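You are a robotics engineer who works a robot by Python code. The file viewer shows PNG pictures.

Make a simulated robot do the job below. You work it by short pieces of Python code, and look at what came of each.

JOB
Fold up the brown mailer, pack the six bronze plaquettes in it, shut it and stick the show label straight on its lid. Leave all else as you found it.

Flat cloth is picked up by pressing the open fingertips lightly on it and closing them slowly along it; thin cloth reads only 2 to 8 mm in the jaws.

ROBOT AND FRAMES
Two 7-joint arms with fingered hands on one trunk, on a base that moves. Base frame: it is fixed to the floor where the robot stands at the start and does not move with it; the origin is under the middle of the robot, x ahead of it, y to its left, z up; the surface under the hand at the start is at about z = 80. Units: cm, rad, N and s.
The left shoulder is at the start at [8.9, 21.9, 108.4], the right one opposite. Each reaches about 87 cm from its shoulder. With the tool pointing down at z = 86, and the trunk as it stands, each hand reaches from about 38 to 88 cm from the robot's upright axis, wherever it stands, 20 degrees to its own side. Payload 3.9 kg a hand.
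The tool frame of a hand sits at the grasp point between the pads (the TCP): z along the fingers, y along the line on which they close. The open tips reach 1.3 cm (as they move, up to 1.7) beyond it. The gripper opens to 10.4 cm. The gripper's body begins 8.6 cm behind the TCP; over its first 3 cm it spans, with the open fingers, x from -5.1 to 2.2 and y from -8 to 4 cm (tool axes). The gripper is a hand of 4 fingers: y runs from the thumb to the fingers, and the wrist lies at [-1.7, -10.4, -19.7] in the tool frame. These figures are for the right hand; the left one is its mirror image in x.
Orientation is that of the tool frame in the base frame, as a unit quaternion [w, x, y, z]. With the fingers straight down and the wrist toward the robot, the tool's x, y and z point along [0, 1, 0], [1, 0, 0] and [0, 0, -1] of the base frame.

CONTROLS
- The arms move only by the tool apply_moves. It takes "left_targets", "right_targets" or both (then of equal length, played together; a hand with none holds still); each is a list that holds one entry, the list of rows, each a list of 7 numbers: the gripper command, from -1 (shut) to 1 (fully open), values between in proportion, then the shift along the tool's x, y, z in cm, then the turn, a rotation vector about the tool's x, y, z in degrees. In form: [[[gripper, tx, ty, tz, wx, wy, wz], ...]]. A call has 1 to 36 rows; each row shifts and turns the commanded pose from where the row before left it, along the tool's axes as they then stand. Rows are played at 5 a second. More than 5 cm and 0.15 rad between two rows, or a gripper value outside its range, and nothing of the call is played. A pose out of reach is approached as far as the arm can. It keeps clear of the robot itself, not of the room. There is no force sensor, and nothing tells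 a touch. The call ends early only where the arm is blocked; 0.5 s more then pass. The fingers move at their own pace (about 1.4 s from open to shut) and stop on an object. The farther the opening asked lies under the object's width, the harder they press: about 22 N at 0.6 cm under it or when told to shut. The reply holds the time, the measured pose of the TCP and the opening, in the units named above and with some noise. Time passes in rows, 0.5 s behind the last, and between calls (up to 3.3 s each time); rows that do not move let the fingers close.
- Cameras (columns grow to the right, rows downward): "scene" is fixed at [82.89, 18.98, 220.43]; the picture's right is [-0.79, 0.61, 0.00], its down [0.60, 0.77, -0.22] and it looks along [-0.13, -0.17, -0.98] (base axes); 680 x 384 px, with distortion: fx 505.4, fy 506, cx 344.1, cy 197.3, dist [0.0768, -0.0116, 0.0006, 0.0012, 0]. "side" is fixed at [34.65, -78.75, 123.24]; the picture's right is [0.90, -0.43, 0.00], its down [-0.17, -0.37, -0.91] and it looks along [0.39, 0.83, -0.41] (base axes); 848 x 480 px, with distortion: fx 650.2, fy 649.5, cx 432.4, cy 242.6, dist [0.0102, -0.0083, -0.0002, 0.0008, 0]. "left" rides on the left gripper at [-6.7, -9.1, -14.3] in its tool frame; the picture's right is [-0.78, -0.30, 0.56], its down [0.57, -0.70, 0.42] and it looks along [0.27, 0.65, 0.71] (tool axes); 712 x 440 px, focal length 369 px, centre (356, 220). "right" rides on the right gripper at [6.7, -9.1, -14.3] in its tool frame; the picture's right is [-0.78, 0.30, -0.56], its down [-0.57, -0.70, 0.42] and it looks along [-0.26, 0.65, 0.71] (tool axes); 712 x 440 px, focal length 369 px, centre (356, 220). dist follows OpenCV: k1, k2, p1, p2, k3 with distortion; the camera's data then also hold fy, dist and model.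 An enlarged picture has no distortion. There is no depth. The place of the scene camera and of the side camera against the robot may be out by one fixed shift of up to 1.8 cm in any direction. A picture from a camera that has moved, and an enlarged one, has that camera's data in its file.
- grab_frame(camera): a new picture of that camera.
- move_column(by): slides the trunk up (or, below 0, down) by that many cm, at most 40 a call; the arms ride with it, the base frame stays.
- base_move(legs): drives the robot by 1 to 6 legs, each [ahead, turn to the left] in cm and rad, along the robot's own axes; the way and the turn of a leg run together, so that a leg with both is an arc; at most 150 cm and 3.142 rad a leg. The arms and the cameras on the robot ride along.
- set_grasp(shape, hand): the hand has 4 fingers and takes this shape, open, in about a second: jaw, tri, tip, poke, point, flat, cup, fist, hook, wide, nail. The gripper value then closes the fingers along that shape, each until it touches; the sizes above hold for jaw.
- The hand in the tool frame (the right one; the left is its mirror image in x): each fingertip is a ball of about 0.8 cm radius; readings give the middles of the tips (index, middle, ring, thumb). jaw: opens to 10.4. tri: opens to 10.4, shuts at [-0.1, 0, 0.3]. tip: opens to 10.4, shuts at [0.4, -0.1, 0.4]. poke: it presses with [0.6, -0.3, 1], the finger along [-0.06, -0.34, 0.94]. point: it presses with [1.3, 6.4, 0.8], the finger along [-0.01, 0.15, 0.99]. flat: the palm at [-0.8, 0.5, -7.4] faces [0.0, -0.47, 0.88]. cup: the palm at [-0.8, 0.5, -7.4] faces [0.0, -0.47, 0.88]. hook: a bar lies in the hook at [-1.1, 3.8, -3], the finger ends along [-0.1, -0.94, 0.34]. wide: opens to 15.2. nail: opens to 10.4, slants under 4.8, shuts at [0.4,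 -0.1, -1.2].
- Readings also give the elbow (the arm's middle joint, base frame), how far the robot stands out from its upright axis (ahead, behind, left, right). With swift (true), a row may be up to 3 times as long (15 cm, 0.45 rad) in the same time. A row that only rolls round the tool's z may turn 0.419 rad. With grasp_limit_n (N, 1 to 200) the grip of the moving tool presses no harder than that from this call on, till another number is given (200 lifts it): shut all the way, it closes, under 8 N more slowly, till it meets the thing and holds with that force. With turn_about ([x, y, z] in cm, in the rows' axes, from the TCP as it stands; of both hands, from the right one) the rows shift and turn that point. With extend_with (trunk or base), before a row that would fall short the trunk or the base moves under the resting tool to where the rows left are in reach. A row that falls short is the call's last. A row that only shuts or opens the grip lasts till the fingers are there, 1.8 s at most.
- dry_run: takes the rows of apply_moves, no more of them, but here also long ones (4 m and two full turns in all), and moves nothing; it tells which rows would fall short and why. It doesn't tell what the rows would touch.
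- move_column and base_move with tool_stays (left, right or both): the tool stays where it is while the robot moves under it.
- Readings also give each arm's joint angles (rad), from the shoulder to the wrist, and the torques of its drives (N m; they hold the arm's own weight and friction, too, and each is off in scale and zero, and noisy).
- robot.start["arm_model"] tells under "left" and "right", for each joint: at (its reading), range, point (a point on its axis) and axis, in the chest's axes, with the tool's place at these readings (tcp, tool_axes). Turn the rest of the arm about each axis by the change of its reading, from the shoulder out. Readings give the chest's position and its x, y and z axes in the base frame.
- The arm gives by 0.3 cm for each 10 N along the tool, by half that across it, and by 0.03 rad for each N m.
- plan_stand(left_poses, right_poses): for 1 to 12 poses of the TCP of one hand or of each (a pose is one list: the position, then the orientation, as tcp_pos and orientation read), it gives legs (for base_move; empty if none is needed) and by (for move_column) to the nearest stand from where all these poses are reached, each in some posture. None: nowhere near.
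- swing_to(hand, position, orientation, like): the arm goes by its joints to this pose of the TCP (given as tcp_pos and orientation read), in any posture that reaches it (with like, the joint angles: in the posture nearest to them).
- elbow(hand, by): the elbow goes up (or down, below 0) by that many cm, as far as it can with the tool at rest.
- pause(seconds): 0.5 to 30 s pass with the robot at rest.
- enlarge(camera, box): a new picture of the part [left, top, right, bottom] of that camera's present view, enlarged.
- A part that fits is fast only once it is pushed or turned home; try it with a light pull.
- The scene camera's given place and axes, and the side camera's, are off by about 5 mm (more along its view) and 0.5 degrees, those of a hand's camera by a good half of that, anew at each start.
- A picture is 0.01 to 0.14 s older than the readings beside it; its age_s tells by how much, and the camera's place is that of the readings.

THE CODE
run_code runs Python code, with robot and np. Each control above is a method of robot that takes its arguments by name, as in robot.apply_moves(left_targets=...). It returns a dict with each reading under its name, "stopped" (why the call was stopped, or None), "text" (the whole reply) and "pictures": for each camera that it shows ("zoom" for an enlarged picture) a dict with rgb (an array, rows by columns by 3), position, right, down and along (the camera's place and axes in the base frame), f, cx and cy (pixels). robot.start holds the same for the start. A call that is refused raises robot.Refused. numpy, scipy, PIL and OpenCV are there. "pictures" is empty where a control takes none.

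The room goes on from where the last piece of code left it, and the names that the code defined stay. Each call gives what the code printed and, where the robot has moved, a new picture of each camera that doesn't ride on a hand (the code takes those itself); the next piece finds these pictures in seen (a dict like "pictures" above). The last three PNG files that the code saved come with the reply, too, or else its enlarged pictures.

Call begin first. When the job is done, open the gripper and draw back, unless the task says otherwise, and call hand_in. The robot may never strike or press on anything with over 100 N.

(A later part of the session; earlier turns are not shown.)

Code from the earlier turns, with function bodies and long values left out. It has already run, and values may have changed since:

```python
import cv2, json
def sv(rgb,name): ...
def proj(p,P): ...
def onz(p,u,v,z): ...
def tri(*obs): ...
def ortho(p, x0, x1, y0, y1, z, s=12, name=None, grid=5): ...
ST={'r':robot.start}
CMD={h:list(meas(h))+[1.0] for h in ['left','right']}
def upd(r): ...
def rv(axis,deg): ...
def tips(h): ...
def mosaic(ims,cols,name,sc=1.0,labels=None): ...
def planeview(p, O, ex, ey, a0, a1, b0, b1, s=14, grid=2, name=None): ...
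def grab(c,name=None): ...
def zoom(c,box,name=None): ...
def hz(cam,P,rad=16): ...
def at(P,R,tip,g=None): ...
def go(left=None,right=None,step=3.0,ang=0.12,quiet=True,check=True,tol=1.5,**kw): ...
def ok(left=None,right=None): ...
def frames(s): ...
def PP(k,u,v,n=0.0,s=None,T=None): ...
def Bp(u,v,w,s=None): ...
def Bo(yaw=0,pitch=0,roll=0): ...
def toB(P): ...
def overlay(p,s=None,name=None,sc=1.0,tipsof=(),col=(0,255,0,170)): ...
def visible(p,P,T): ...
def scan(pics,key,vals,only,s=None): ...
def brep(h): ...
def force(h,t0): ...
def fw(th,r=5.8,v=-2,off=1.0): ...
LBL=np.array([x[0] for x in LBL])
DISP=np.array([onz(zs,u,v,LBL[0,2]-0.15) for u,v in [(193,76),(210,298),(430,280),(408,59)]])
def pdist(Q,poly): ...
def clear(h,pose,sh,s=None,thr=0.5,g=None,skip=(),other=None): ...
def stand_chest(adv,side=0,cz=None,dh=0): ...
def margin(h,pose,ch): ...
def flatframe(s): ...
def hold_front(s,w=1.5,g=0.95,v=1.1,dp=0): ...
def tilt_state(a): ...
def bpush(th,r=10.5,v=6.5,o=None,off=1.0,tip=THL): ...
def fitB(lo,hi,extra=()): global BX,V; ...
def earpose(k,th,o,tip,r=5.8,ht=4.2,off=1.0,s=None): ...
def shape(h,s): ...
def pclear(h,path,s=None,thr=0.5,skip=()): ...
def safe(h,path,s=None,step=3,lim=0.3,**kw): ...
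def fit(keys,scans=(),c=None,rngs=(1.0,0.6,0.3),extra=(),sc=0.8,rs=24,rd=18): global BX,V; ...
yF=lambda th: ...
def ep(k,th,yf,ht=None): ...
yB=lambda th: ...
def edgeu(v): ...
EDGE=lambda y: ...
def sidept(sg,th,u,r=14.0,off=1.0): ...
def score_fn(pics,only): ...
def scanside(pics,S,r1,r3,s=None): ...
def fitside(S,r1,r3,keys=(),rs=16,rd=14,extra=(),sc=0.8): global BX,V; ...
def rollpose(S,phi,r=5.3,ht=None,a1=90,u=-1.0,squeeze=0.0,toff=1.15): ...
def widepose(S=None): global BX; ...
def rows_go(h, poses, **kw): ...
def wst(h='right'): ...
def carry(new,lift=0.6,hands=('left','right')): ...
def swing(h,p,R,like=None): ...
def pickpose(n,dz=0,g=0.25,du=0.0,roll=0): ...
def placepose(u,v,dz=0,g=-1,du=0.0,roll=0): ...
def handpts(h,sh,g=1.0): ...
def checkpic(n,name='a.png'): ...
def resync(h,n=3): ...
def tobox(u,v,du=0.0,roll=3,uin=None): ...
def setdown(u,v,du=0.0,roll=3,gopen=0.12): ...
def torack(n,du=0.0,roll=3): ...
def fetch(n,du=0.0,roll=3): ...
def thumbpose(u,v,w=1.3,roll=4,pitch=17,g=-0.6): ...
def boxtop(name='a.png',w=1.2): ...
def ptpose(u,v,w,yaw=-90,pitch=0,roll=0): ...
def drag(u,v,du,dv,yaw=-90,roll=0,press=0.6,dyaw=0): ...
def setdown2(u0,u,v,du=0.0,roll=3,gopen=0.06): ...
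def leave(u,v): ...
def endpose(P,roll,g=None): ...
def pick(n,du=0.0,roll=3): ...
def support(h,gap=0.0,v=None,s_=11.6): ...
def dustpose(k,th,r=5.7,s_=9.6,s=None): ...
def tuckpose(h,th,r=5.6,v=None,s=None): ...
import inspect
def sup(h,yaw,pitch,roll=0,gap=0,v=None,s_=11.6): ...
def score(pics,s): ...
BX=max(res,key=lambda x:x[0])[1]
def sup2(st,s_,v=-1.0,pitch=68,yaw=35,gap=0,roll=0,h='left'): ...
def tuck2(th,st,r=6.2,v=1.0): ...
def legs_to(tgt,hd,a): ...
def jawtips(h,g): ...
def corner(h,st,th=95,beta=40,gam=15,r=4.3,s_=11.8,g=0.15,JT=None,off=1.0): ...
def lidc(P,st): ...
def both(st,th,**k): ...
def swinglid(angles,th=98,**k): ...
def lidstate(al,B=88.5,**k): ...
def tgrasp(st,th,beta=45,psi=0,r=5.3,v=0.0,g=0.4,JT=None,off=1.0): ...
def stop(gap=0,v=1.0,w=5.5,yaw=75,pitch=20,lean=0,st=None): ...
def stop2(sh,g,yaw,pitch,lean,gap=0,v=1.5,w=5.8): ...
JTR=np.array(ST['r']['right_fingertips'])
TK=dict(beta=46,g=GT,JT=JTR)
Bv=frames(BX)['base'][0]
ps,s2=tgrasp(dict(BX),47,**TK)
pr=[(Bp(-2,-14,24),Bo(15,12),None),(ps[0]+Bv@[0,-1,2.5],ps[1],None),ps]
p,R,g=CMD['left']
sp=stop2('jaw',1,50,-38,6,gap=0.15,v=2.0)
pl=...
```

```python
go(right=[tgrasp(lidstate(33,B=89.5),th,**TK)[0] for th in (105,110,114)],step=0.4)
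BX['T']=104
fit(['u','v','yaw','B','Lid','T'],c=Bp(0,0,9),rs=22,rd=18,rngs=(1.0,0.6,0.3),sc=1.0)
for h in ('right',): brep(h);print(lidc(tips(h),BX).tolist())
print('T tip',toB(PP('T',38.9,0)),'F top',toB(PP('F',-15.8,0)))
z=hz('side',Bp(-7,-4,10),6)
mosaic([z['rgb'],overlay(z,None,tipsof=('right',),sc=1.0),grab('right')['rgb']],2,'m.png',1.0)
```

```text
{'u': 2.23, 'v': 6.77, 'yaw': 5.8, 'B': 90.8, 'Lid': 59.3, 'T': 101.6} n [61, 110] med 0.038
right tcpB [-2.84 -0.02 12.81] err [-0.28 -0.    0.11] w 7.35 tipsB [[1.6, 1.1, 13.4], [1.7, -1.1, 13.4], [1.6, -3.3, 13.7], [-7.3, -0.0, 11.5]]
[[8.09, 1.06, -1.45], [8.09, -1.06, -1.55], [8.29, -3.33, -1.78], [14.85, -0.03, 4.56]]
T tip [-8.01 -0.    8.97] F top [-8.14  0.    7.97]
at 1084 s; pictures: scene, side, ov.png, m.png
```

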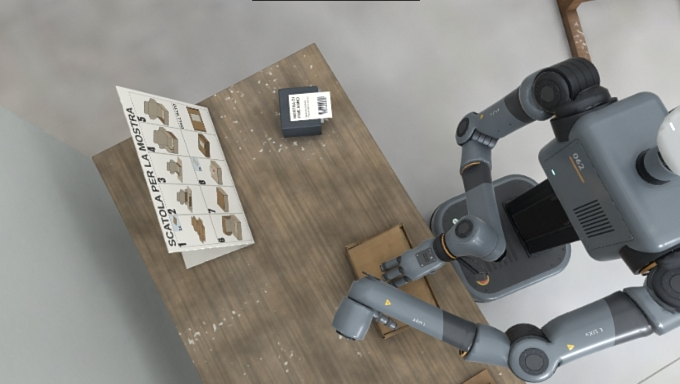

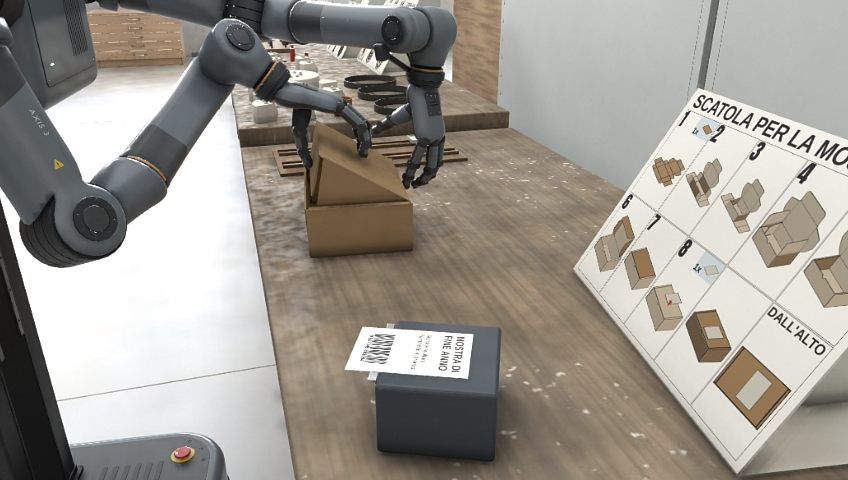

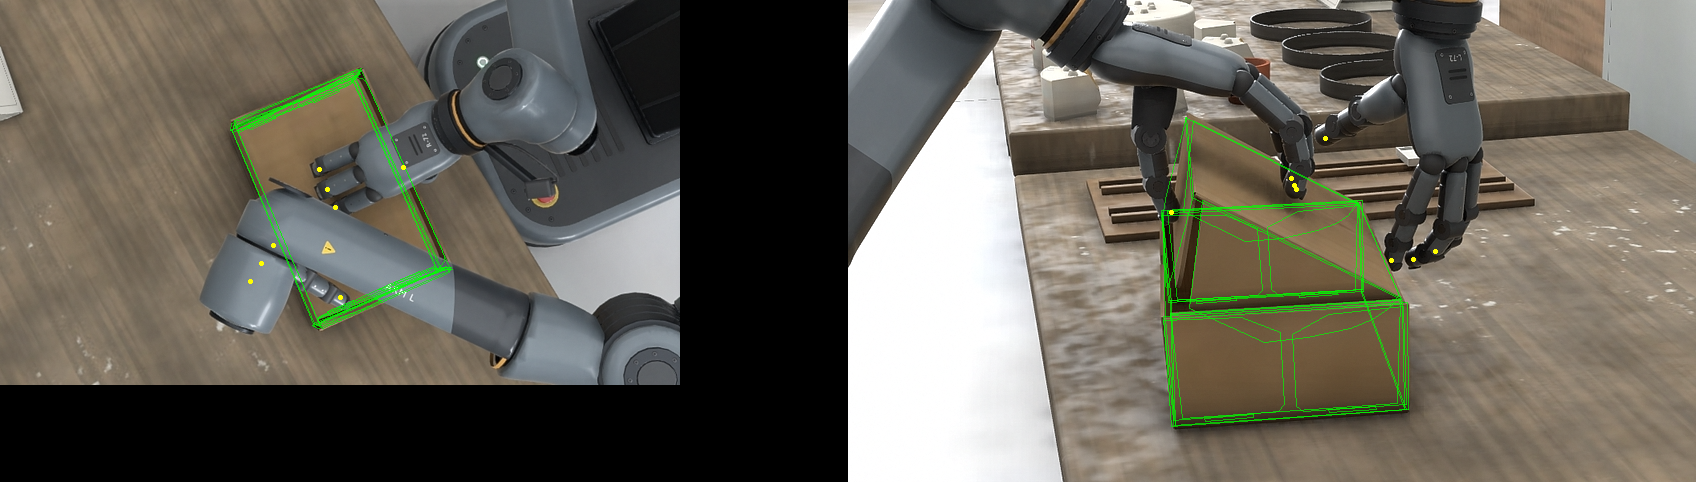

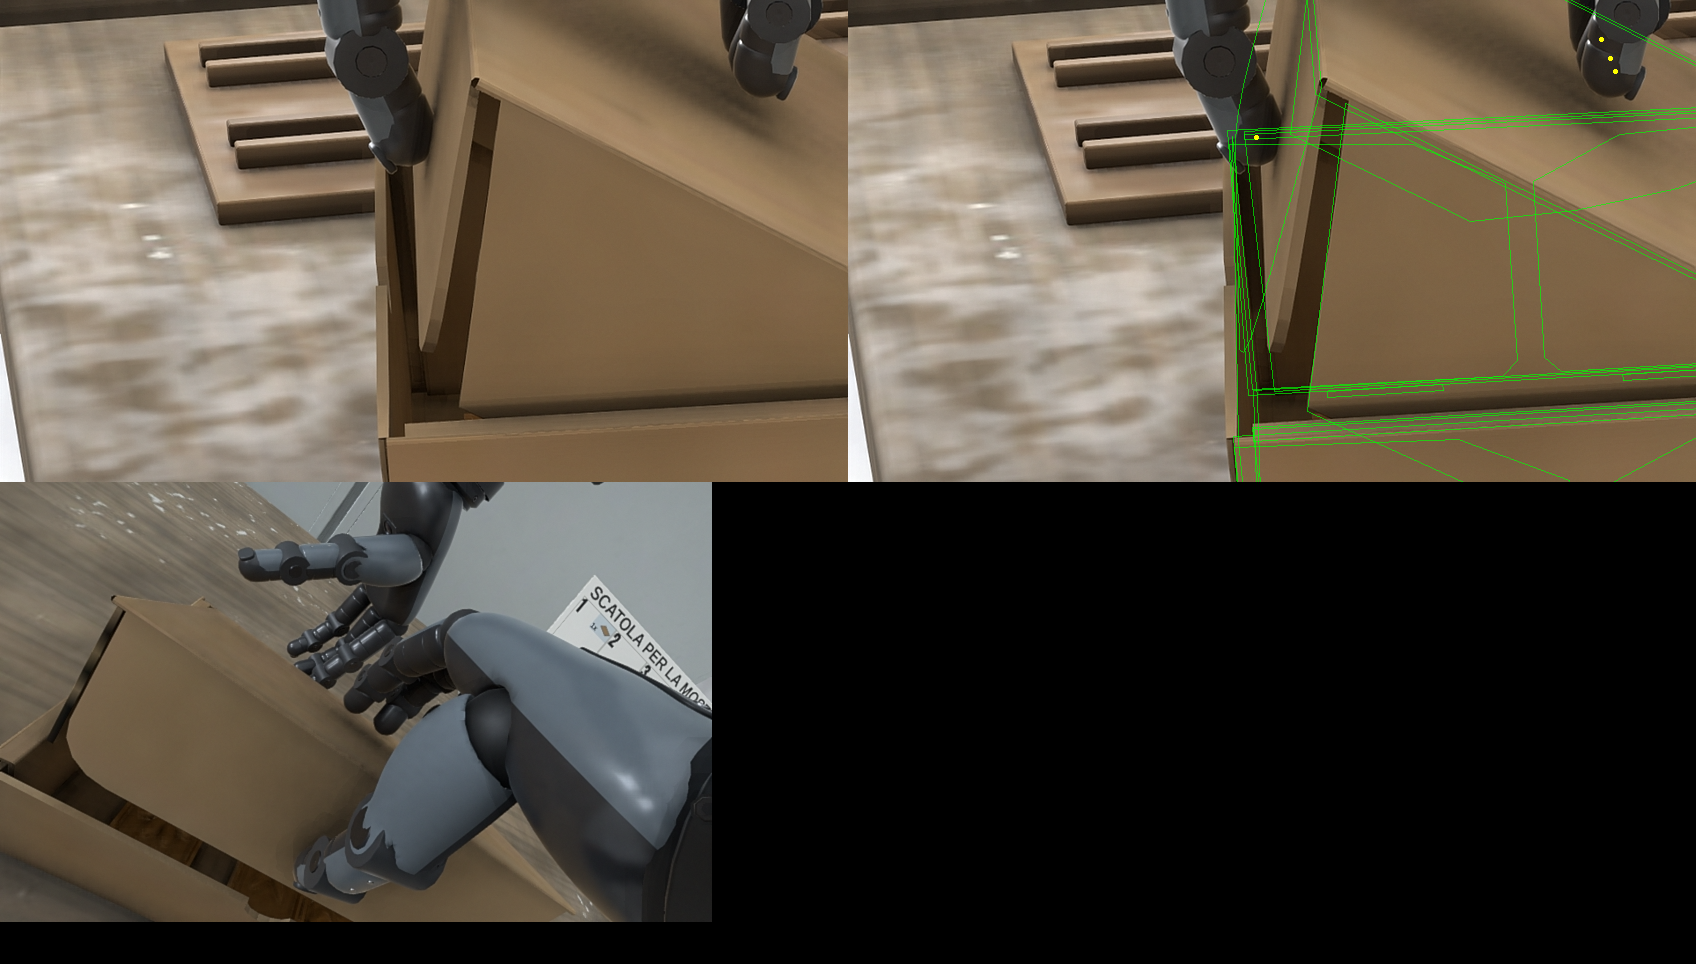

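```python
BX['T']=107
Bv=frames(BX)['base'][0];H=PP('Lid',15.9,0)
def about(pose,deg):
    Rr=rv(Bv[:,1],-deg);return (H+Rr@(pose[0]-H),Rr@pose[1],None)
p0=list(CMD['right'])
print(toB(about(p0,9)[0]),toB(p0[0]))
go(right=[about(p0,d) for d in (3,6,9)],step=0.4)
BX['Lid']+=8
fit(['B','Lid'],c=Bp(0,0,9),rs=22,rd=18,rngs=(1.0,0.6,0.3),sc=1.0)
brep('right');print(lidc(tips('right'),BX).tolist())
print('T tip',toB(PP('T',38.9,0)))
z=hz('side',Bp(-7,-4,10),6)
mosaic([z['rgb'],grab('right')['rgb']],2,'m.png',1.0)
```

```text
[-3.16 -0.02 11.01] [-2.56 -0.02 12.7 ]
{'B': 90.3, 'Lid': 69.8} n [59, 118] med 0.03
right tcpB [-3.38 -0.03 11.13] err [-0.22 -0.01  0.12] w 7.2 tipsB [[0.9, 1.1, 12.3], [1.0, -1.0, 12.5], [0.9, -3.3, 12.8], [-7.5, -0.1, 9.3]]
[[8.06, 1.07, -1.63], [8.06, -1.05, -1.75], [8.25, -3.3, -2.01], [14.91, -0.1, 4.14]]
T tip [-7.18  0.    6.12]
at 1085 s; pictures: scene, side, ov.png, m.png
```

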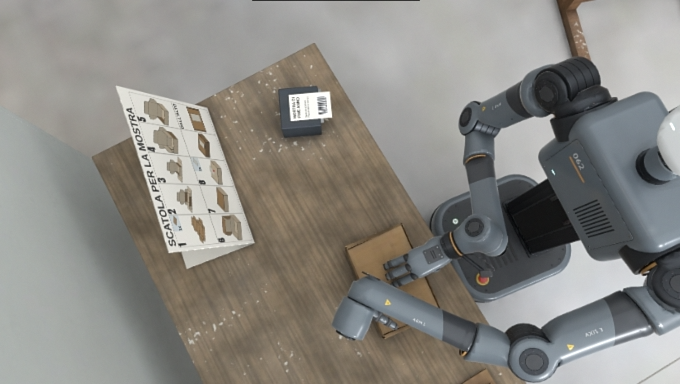

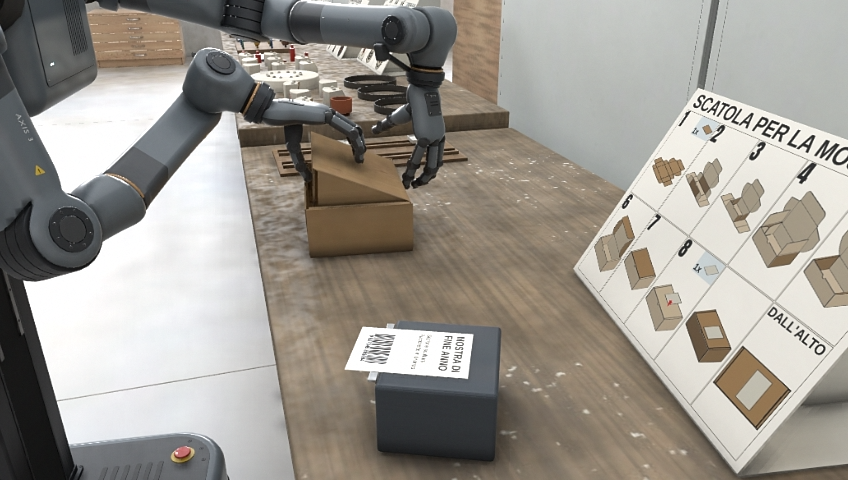

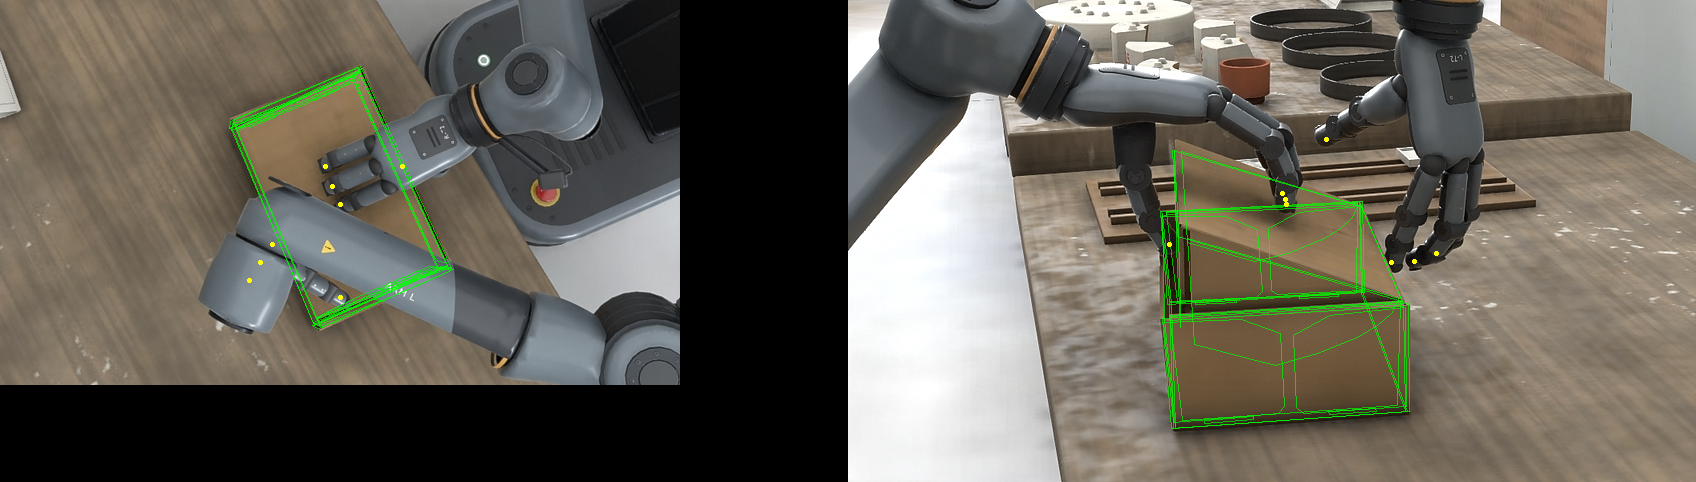

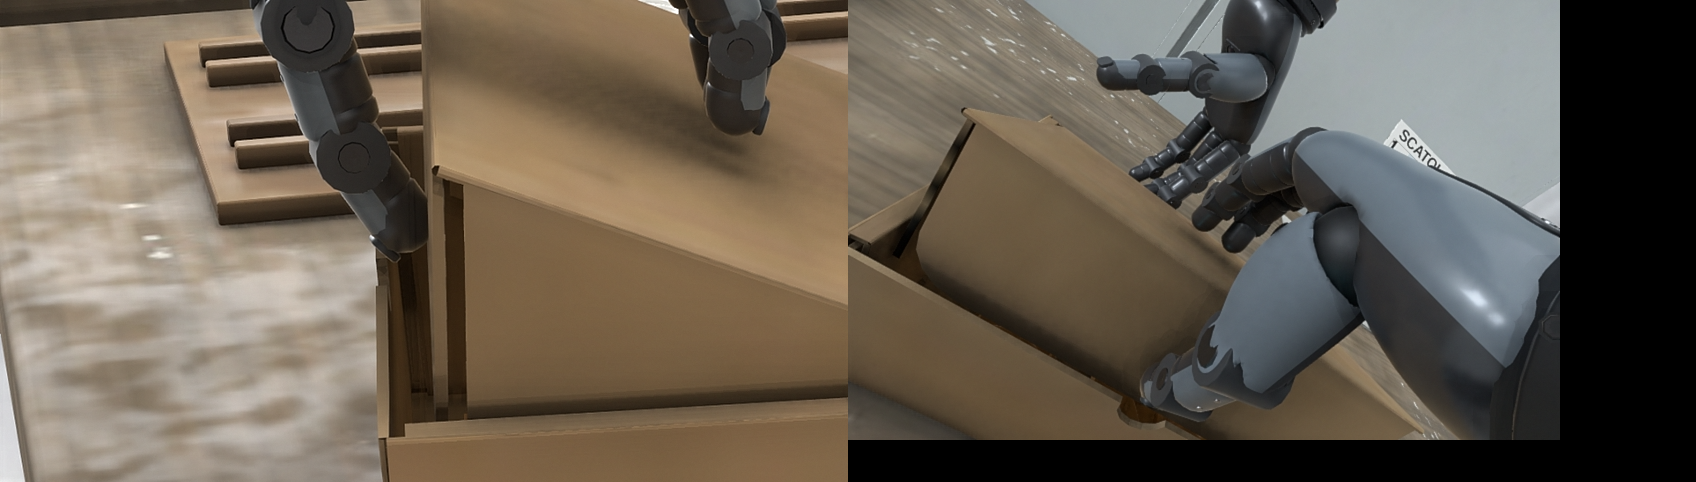

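```python
BX['Lid']=68;BX['B']=90.3
Bv=frames(BX)['base'][0]
p,R,g=CMD['right'];th_=p+R@JTR[3];print(lidc(tips('right'),BX).tolist())
Rr=rv(Bv[:,1],4);p1=(th_+Rr@(p-th_),Rr@R,None)
def press(al,s_,pitch,n=0.75,v=1.1): return at(PP('Lid',15.9+s_,v,-n,lidstate(al,B=90.3)),Bo(0,pitch),JTR[0])
print(lidc(p1[0]+JTR@p1[1].T,BX).tolist(),np.degrees(np.arcsin((p1[1][:,2]@Bv[:,0]))))
path=[p1,press(21,9.2,17),press(20,10.4,15),press(16,11.2,14),press(11,11.8,14)]
for ps,al in zip(path,(21.7,21,20,16,11)): print(toB(ps[0]+ps[1]@JTR[3]),clear('right',ps,'jaw',lidstate(al,B=90.3,T=100),thr=0.6,other=('left',CMD['left'],'jaw')))
print(ok(right=path))
```

```text
[[8.12, 1.07, -1.38], [8.12, -1.05, -1.5], [8.32, -3.3, -1.75], [14.78, -0.1, 4.61]]
[[7.48, 1.08, -0.88], [7.49, -1.08, -0.79], [7.65, -3.3, -1.24], [14.6, -0.08, 4.62]] 17.49988837671012
[-7.31 -0.08  9.18] {'thTip-T': -0.7, 'th-T': -0.7, 'midTip-Lid': -0.0, 'idxTip-Lid': -0.0, 'ringTip-Lid': 0.3, 'thTip-F': 0.5}
[-9.04 -0.02  9.67] {'midTip-Lid': -0.2, 'idxTip-Lid': -0.2, 'ringTip-Lid': 0.1, 'thTip-T': 0.6}
[-10.31  -0.02  10.23] {'midTip-Lid': -0.2, 'idxTip-Lid': -0.2, 'ringTip-Lid': 0.1}
[-11.39  -0.02   9.93] {'midTip-Lid': -0.2, 'idxTip-Lid': -0.2, 'ringTip-Lid': 0.2}
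[-12.27  -0.02   9.11] {'midTip-Lid': -0.2, 'idxTip-Lid': -0.2, 'ringTip-Lid': 0.2}
OK
at 1085 s; pictures: scene, side
```

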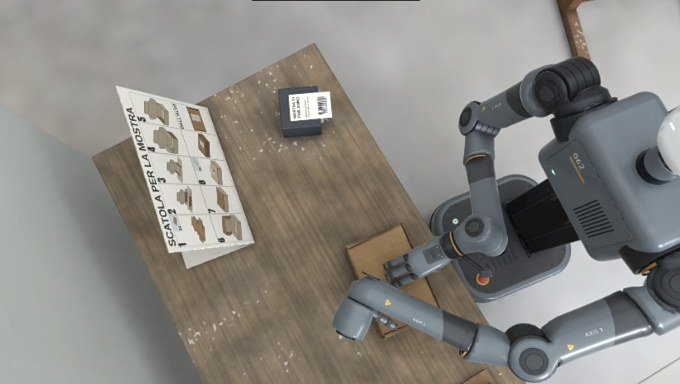

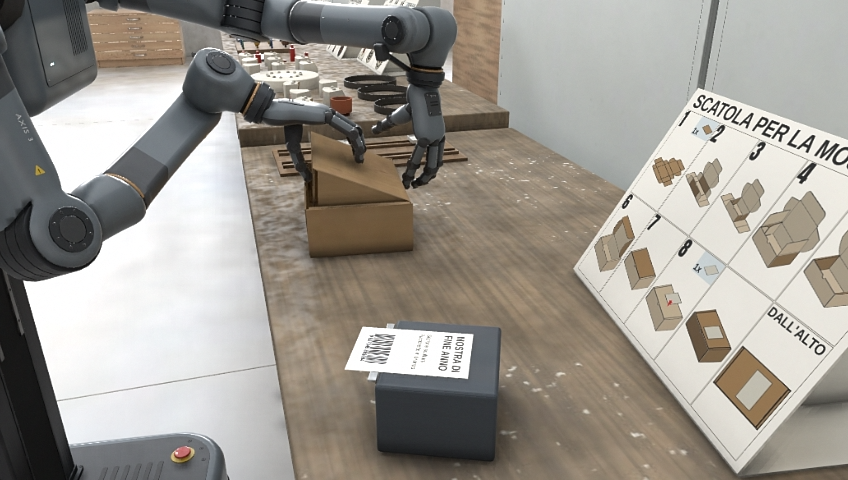

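```python
go(right=path,step=0.5)
BX.update(Lid=78,T=95)
fit(['u','v','yaw','B','Lid','F'],c=Bp(0,0,7),rs=22,rd=18,rngs=(1.0,0.6,0.3),sc=1.0)
brep('right');print(lidc(tips('right'),BX).tolist())
z=hz('side',Bp(-3,-4,8),11)
mosaic([z['rgb'],grab('right')['rgb']],2,'m.png',1.0)
```

```text
{'u': 2.37, 'v': 6.57, 'yaw': 4.9, 'B': 92.2, 'Lid': 73.9, 'F': 89.1} n [36, 91] med 0.042
right tcpB [-8.06  0.15 10.42] err [-0.03  0.03  0.03] w 7.27 tipsB [[-3.8, 1.4, 11.1], [-3.7, -0.9, 11.0], [-3.6, -3.1, 11.5], [-12.4, 0.1, 9.1]]
[[11.91, 1.35, -0.21], [11.78, -0.95, -0.16], [11.8, -3.1, -0.64], [19.7, 0.06, 3.84]]
at 1088 s; pictures: scene, side, ov.png, m.png
```

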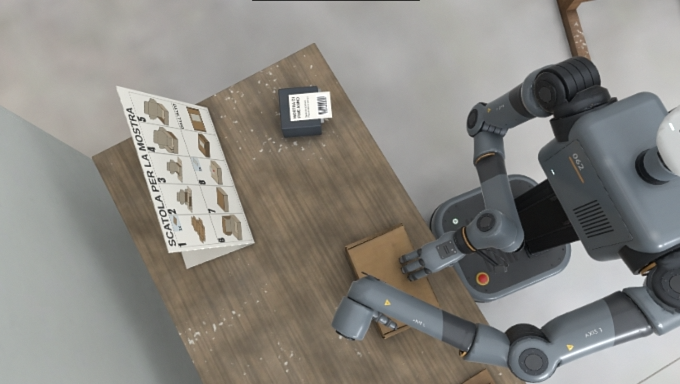

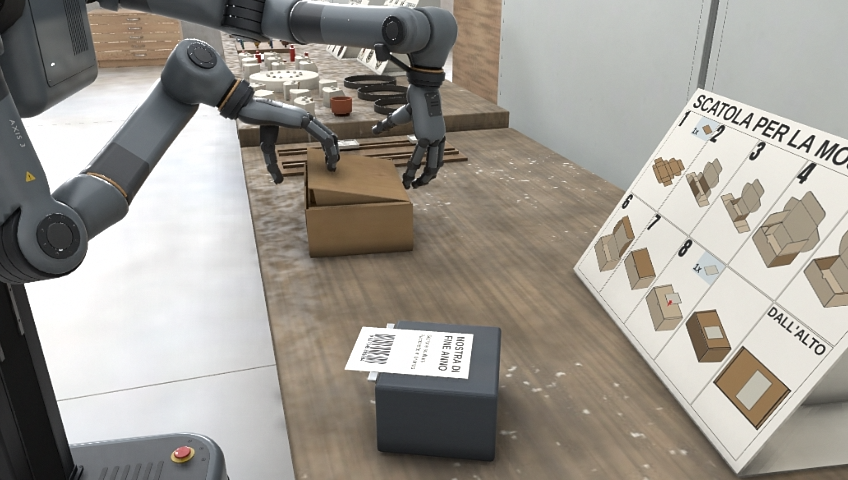

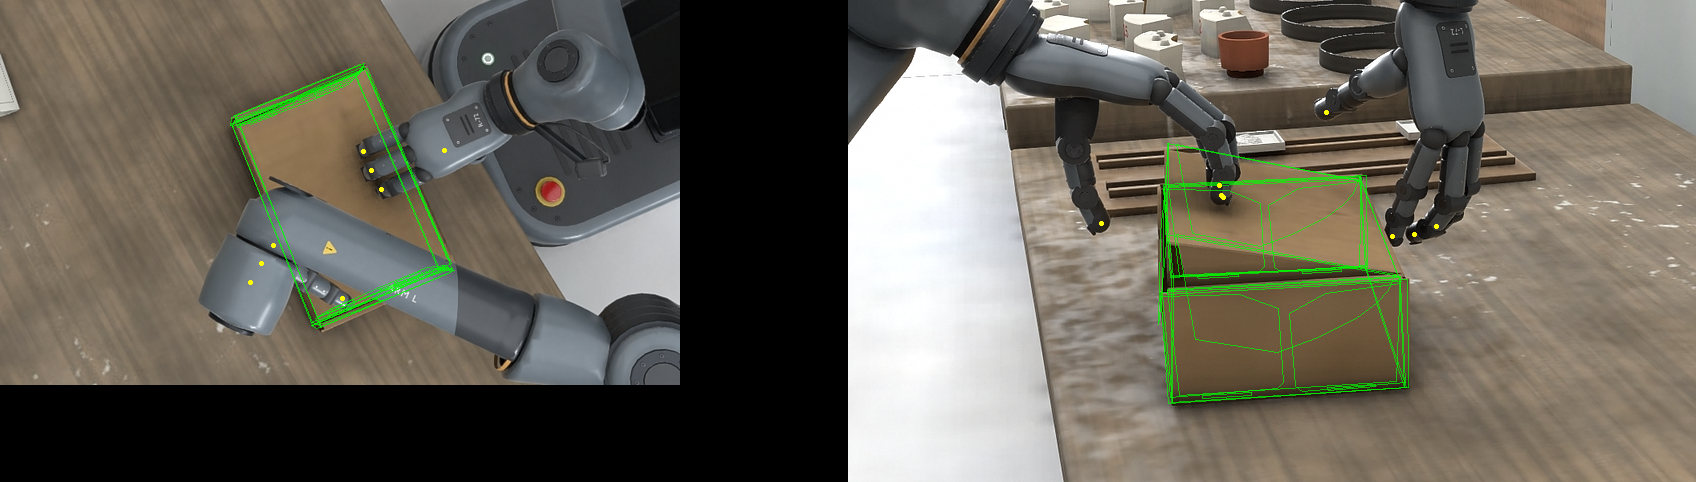

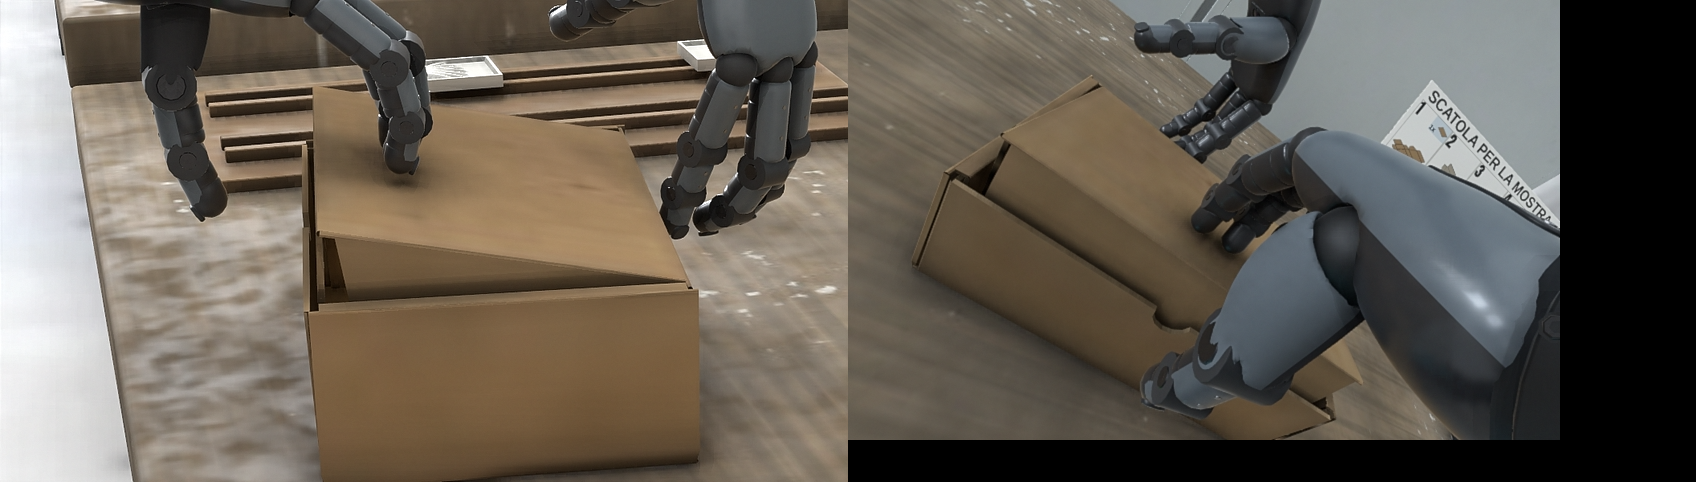

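```python
BX.update(u=2.22,v=6.72,yaw=5.7,B=90.3,Lid=78.5,F=89)
p,R,g=CMD['left']
go(left=[(p+Bv@[1.5,0,0],R,None),(p+Bv@[2,3,9],R,None),(Bp(6,24,26),Bo(-50,5),None)],step=2.5)
t0=np.array(ST['r']['right_joint torques'])
go(right=[press(a,12.2,14) for a in (8,5,2,0)],step=0.4)
brep('right');print(force('right',t0))
BX.update(Lid=89,T=90)
fit(['u','v','yaw'],c=Bp(0,0,7),rs=22,rd=18,rngs=(0.6,0.3),sc=1.0)
z=hz('side',Bp(-1,-4,8),11)
mosaic([z['rgb'],grab('right')['rgb']],2,'m.png',1.0)
```

```text
right tcpB [-8.68  0.07  8.1 ] err [-0.01  0.05 -0.05] w 7.38 tipsB [[-4.3, 1.2, 8.7], [-4.2, -1.0, 8.8], [-4.3, -3.2, 9.2], [-13.0, 0.0, 6.7]]
[3.3 0.5 1.3]
{'u': 2.22, 'v': 6.71, 'yaw': 5.8} n [75, 82] med 0.044
at 1093 s; pictures: scene, side, ov.png, m.png
```

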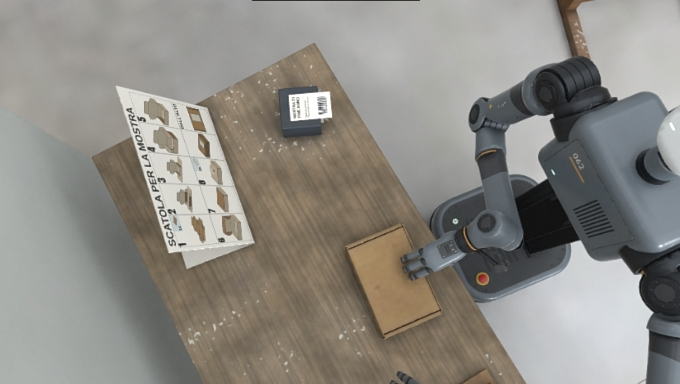

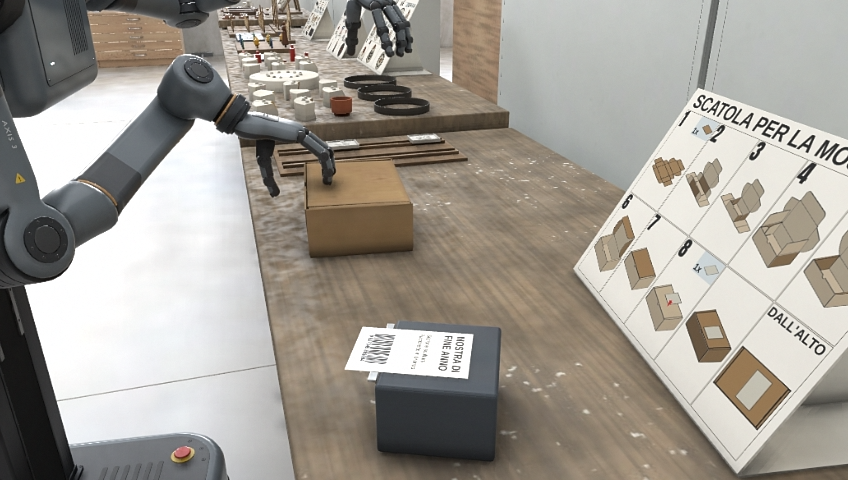

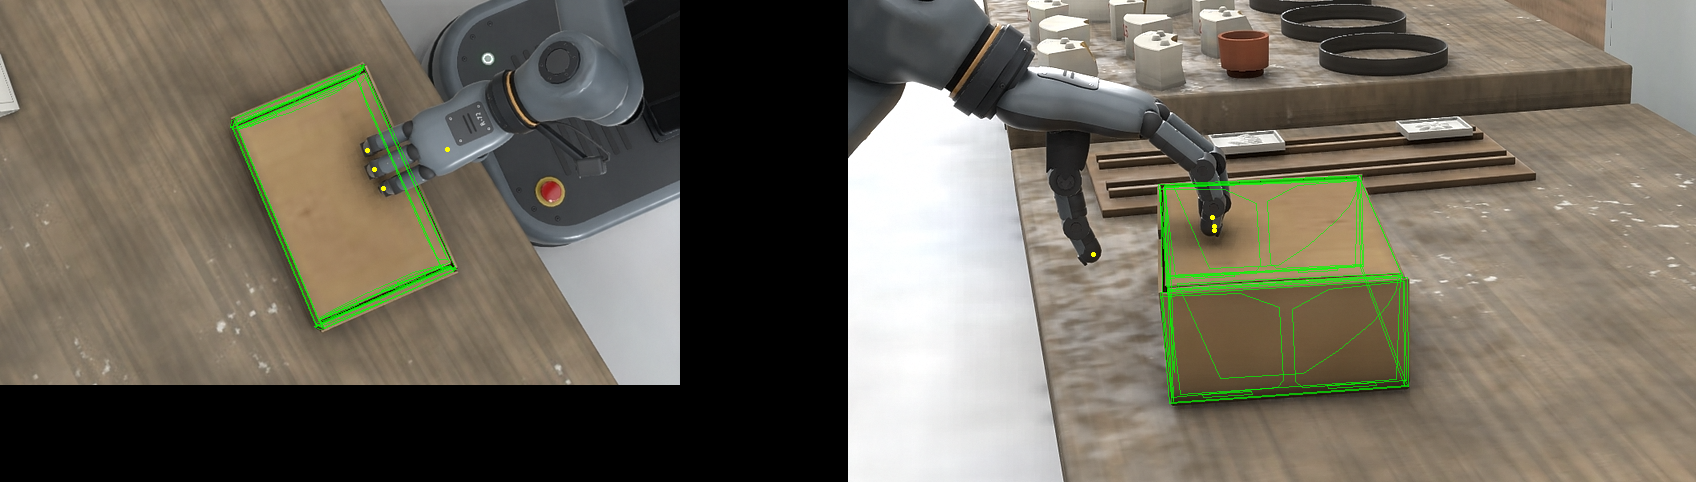

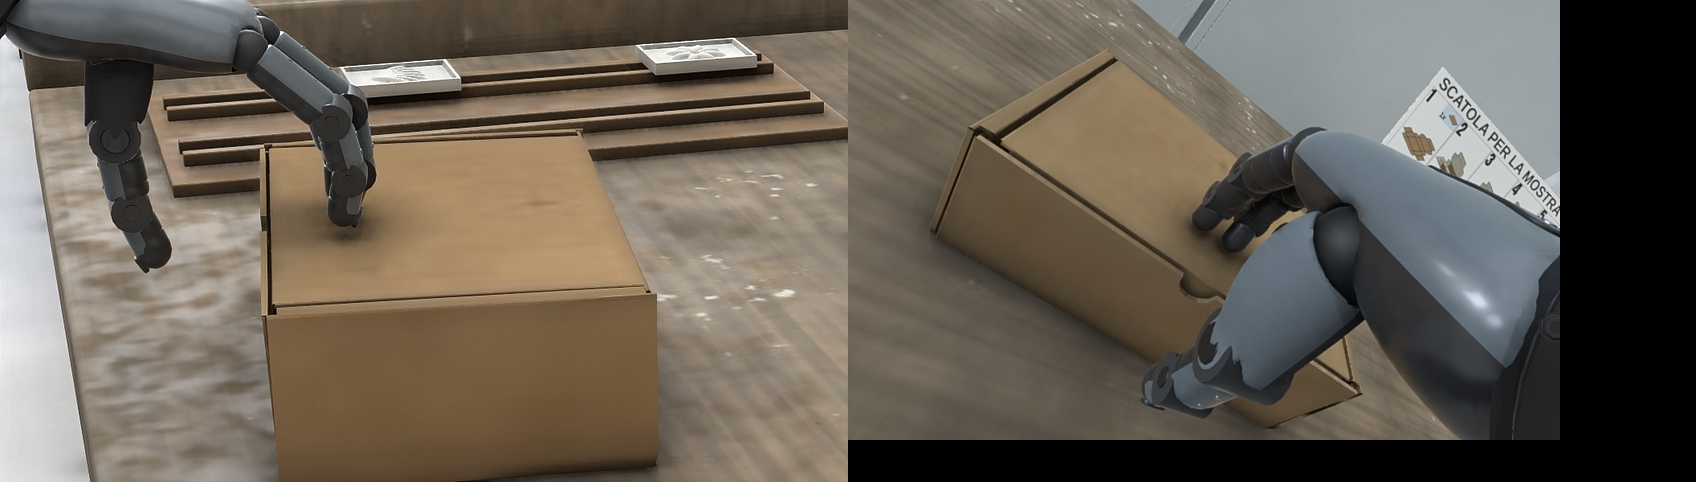

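```python
go(right=[press(-1.0,12.2,14)],step=0.2);upd(robot.pause(seconds=1))
brep('right');print(force('right',t0))
z0=hz('side',Bp(-1,-4,8),11)
go(right=[press(3,12.2,14)],step=0.25)
go(right=[press(12,12.2,14)],step=0.8)
z1=hz('side',Bp(-1,-4,8),11)
upd(robot.pause(seconds=10))
z2=hz('side',Bp(-1,-4,8),11)
mosaic([z0['rgb'],z1['rgb'],z2['rgb'],grab('right')['rgb']],2,'m.png',1.0)
```

```text
right tcpB [-8.78  0.17  8.03] err [-0.1   0.15  0.09] w 7.31 tipsB [[-4.4, 1.3, 8.7], [-4.4, -0.9, 8.8], [-4.4, -3.1, 9.1], [-13.1, 0.1, 6.7]]
[ 2.6  0.9 -0.5]
at 1107 s; pictures: scene, side, m.png
```

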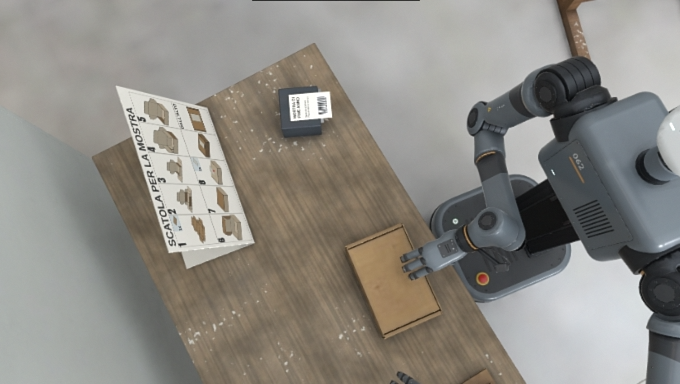

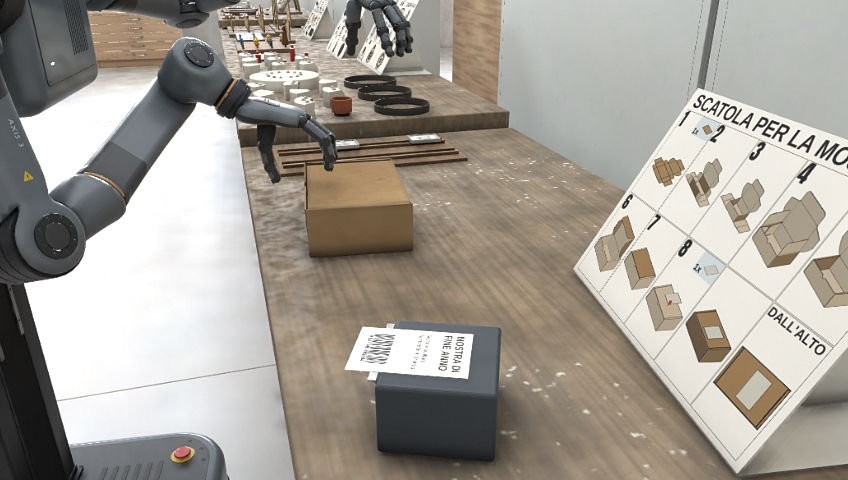

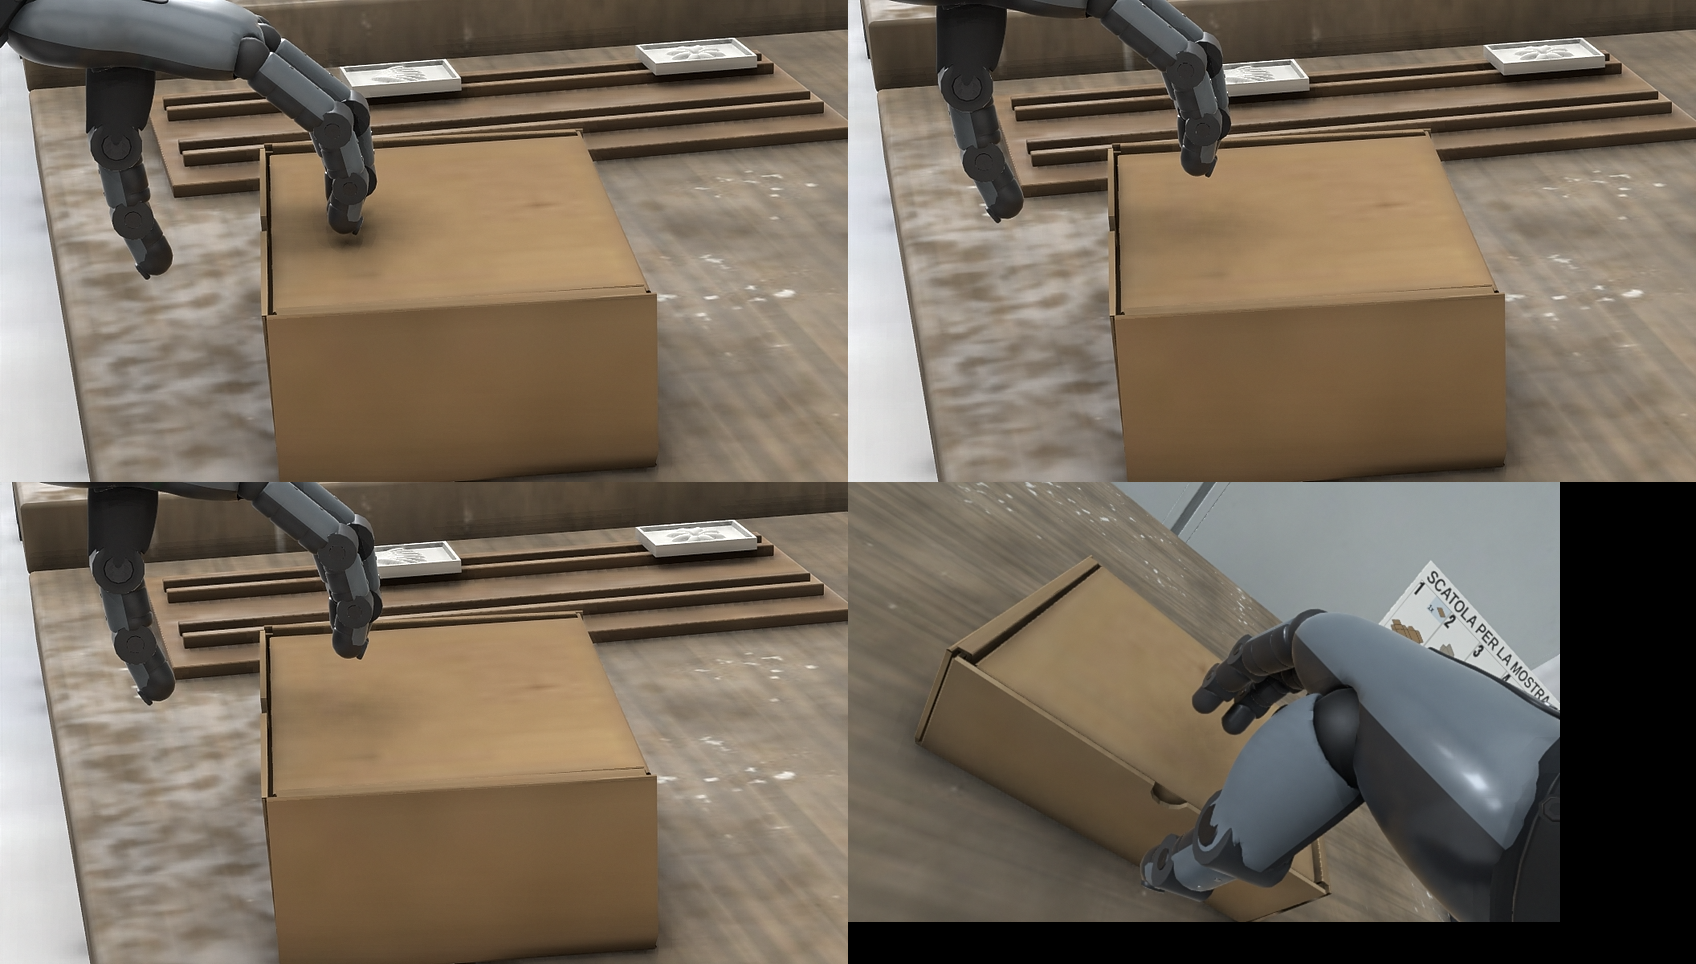

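```python
p,R,g=CMD['right']
go(right=[(p+Bv@[0,-2,7],R,None),(Bp(-2,-16,26),Bo(15,12),1.0)],step=3)
BX.update(Lid=90.7,T=90)
a=zoom('side',[575,200,848,480]);b=zoom('side',[335,305,515,465]);c=zoom('scene',[270,75,345,145]);d=zoom('side',[700,330,800,440])
sv(a['rgb'],'a.png');mosaic([b['rgb'],c['rgb']],2,'m.png',1.0);sv(d['rgb'],'d.png')
print(LBL,DISP)
```

```text
[[ 59.51 -36.7   87.74]
 [ 63.67 -30.21  87.73]
 [ 53.94 -24.    87.67]
 [ 49.81 -30.49  87.67]] [[ 60.68 -39.91  87.59]
 [ 67.07 -29.77  87.59]
 [ 57.8  -23.8   87.59]
 [ 51.46 -33.97  87.59]]
at 1112 s; pictures: scene, side, a.png, m.png, d.png
```

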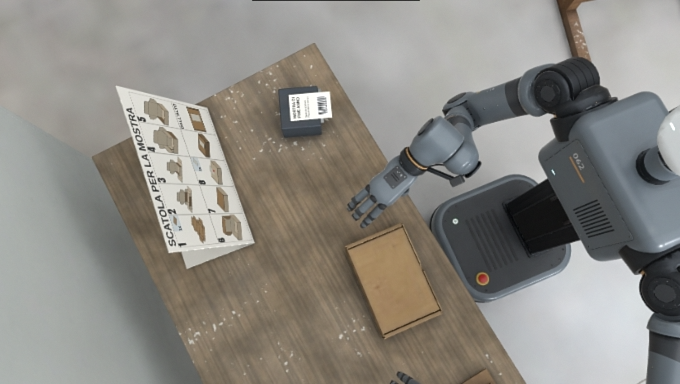

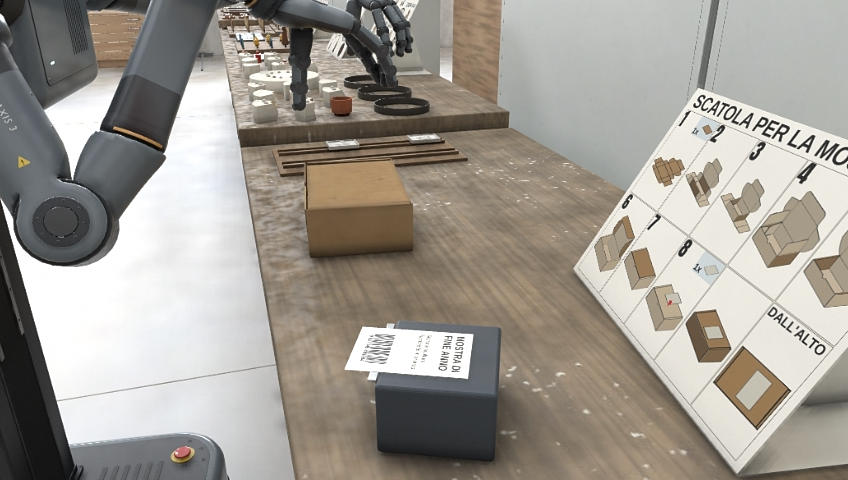

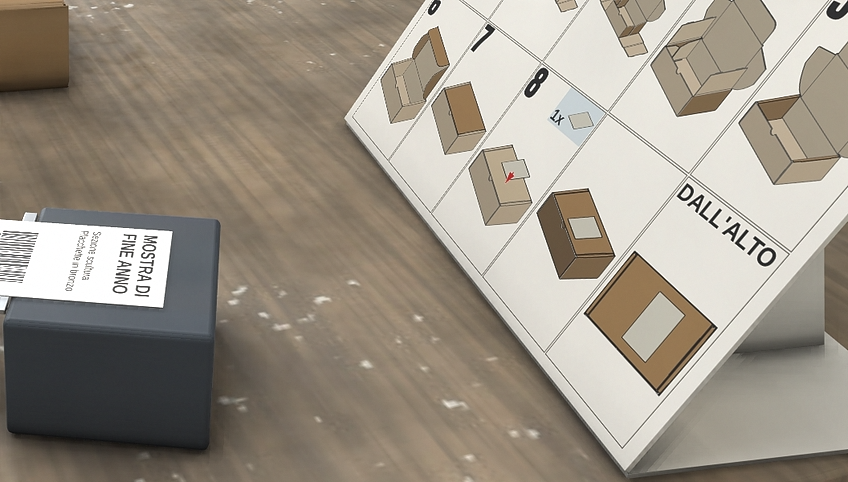

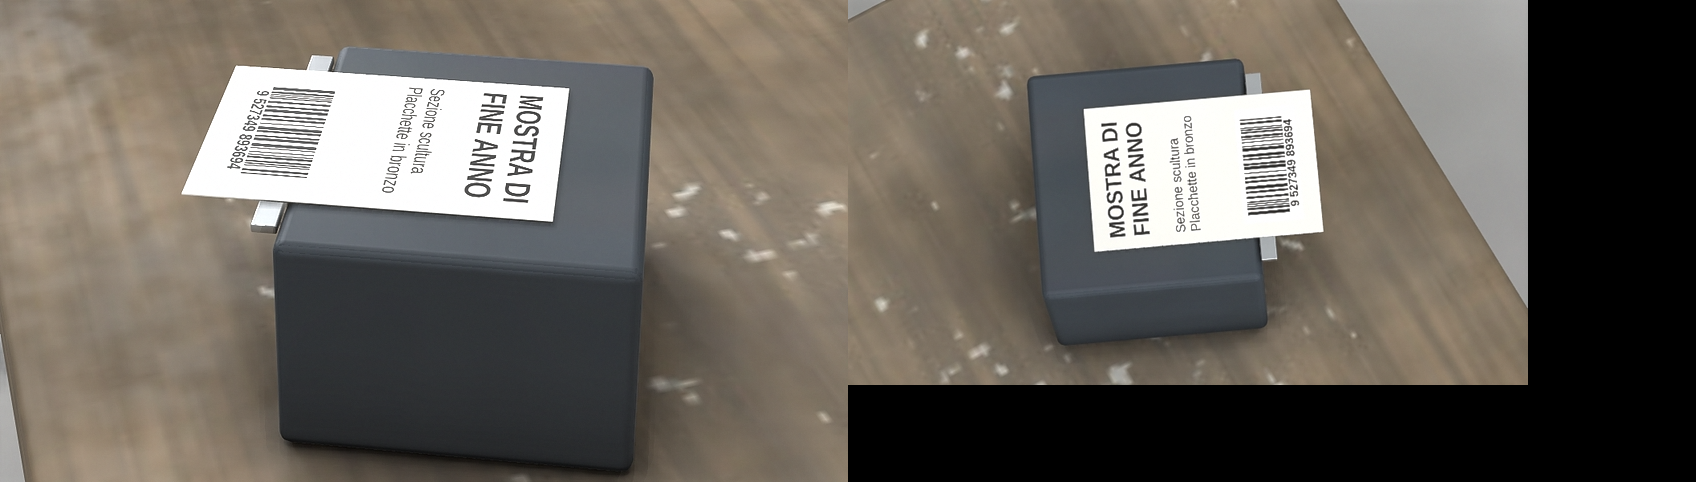

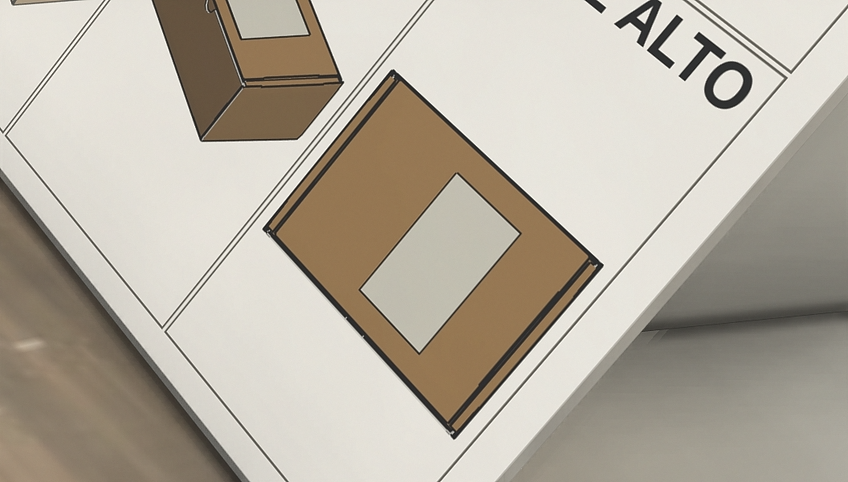

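```python
Hm=cv2.getPerspectiveTransform(np.float32([(393,71),(602,265),(455,438),(263,229)]),np.float32([(8.25,12.65),(8.25,-12.65),(-8.25,-12.65),(-8.25,12.65)]))
q=cv2.perspectiveTransform(np.float32([[(457,173),(521,234),(419,353),(360,290)]]),Hm)[0];print(q.round(2),q.mean(0))
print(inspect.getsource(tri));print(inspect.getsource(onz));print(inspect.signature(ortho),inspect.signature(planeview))
def labelcorners(p,thr=200,seed=None):
    im=np.asarray(p['rgb']);m=(im.min(2)>thr).astype(np.uint8)
    m=cv2.morphologyEx(m,cv2.MORPH_OPEN,np.ones((3,3),np.uint8))
    cs,_=cv2.findContours(m,cv2.RETR_EXTERNAL,cv2.CHAIN_APPROX_NONE)
    if seed is not None:
        uv=proj(p,seed);c=max(cs,key=lambda c:cv2.pointPolygonTest(c,(float(uv[0]),float(uv[1])),True)+cv2.contourArea(c)**0.5*0.2)
    else: c=max(cs,key=cv2.contourArea)
    return c
for p in (b,c):
    cc=labelcorners(p,215,LBL.mean(0));hull=cv2.convexHull(cc);ap=cv2.approxPolyDP(hull,8,True)[:,0];print(ap.tolist())
    print(np.array([onz(p,x,87.7) for x in ap]).round(2).tolist())
```

```text
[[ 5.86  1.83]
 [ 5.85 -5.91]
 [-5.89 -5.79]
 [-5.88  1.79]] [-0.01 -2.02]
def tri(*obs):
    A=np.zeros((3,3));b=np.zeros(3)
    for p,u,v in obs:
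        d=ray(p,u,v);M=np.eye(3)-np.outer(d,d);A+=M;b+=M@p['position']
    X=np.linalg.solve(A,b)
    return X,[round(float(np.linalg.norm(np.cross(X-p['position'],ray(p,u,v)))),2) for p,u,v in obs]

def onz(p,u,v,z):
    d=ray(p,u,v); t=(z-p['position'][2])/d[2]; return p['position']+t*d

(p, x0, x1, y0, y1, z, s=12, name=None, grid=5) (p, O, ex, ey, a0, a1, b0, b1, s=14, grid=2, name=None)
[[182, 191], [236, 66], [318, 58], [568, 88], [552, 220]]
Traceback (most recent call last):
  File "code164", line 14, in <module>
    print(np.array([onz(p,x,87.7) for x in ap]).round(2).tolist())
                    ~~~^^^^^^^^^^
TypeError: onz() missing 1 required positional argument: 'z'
at 1112 s; pictures: none, as the robot has not moved
```

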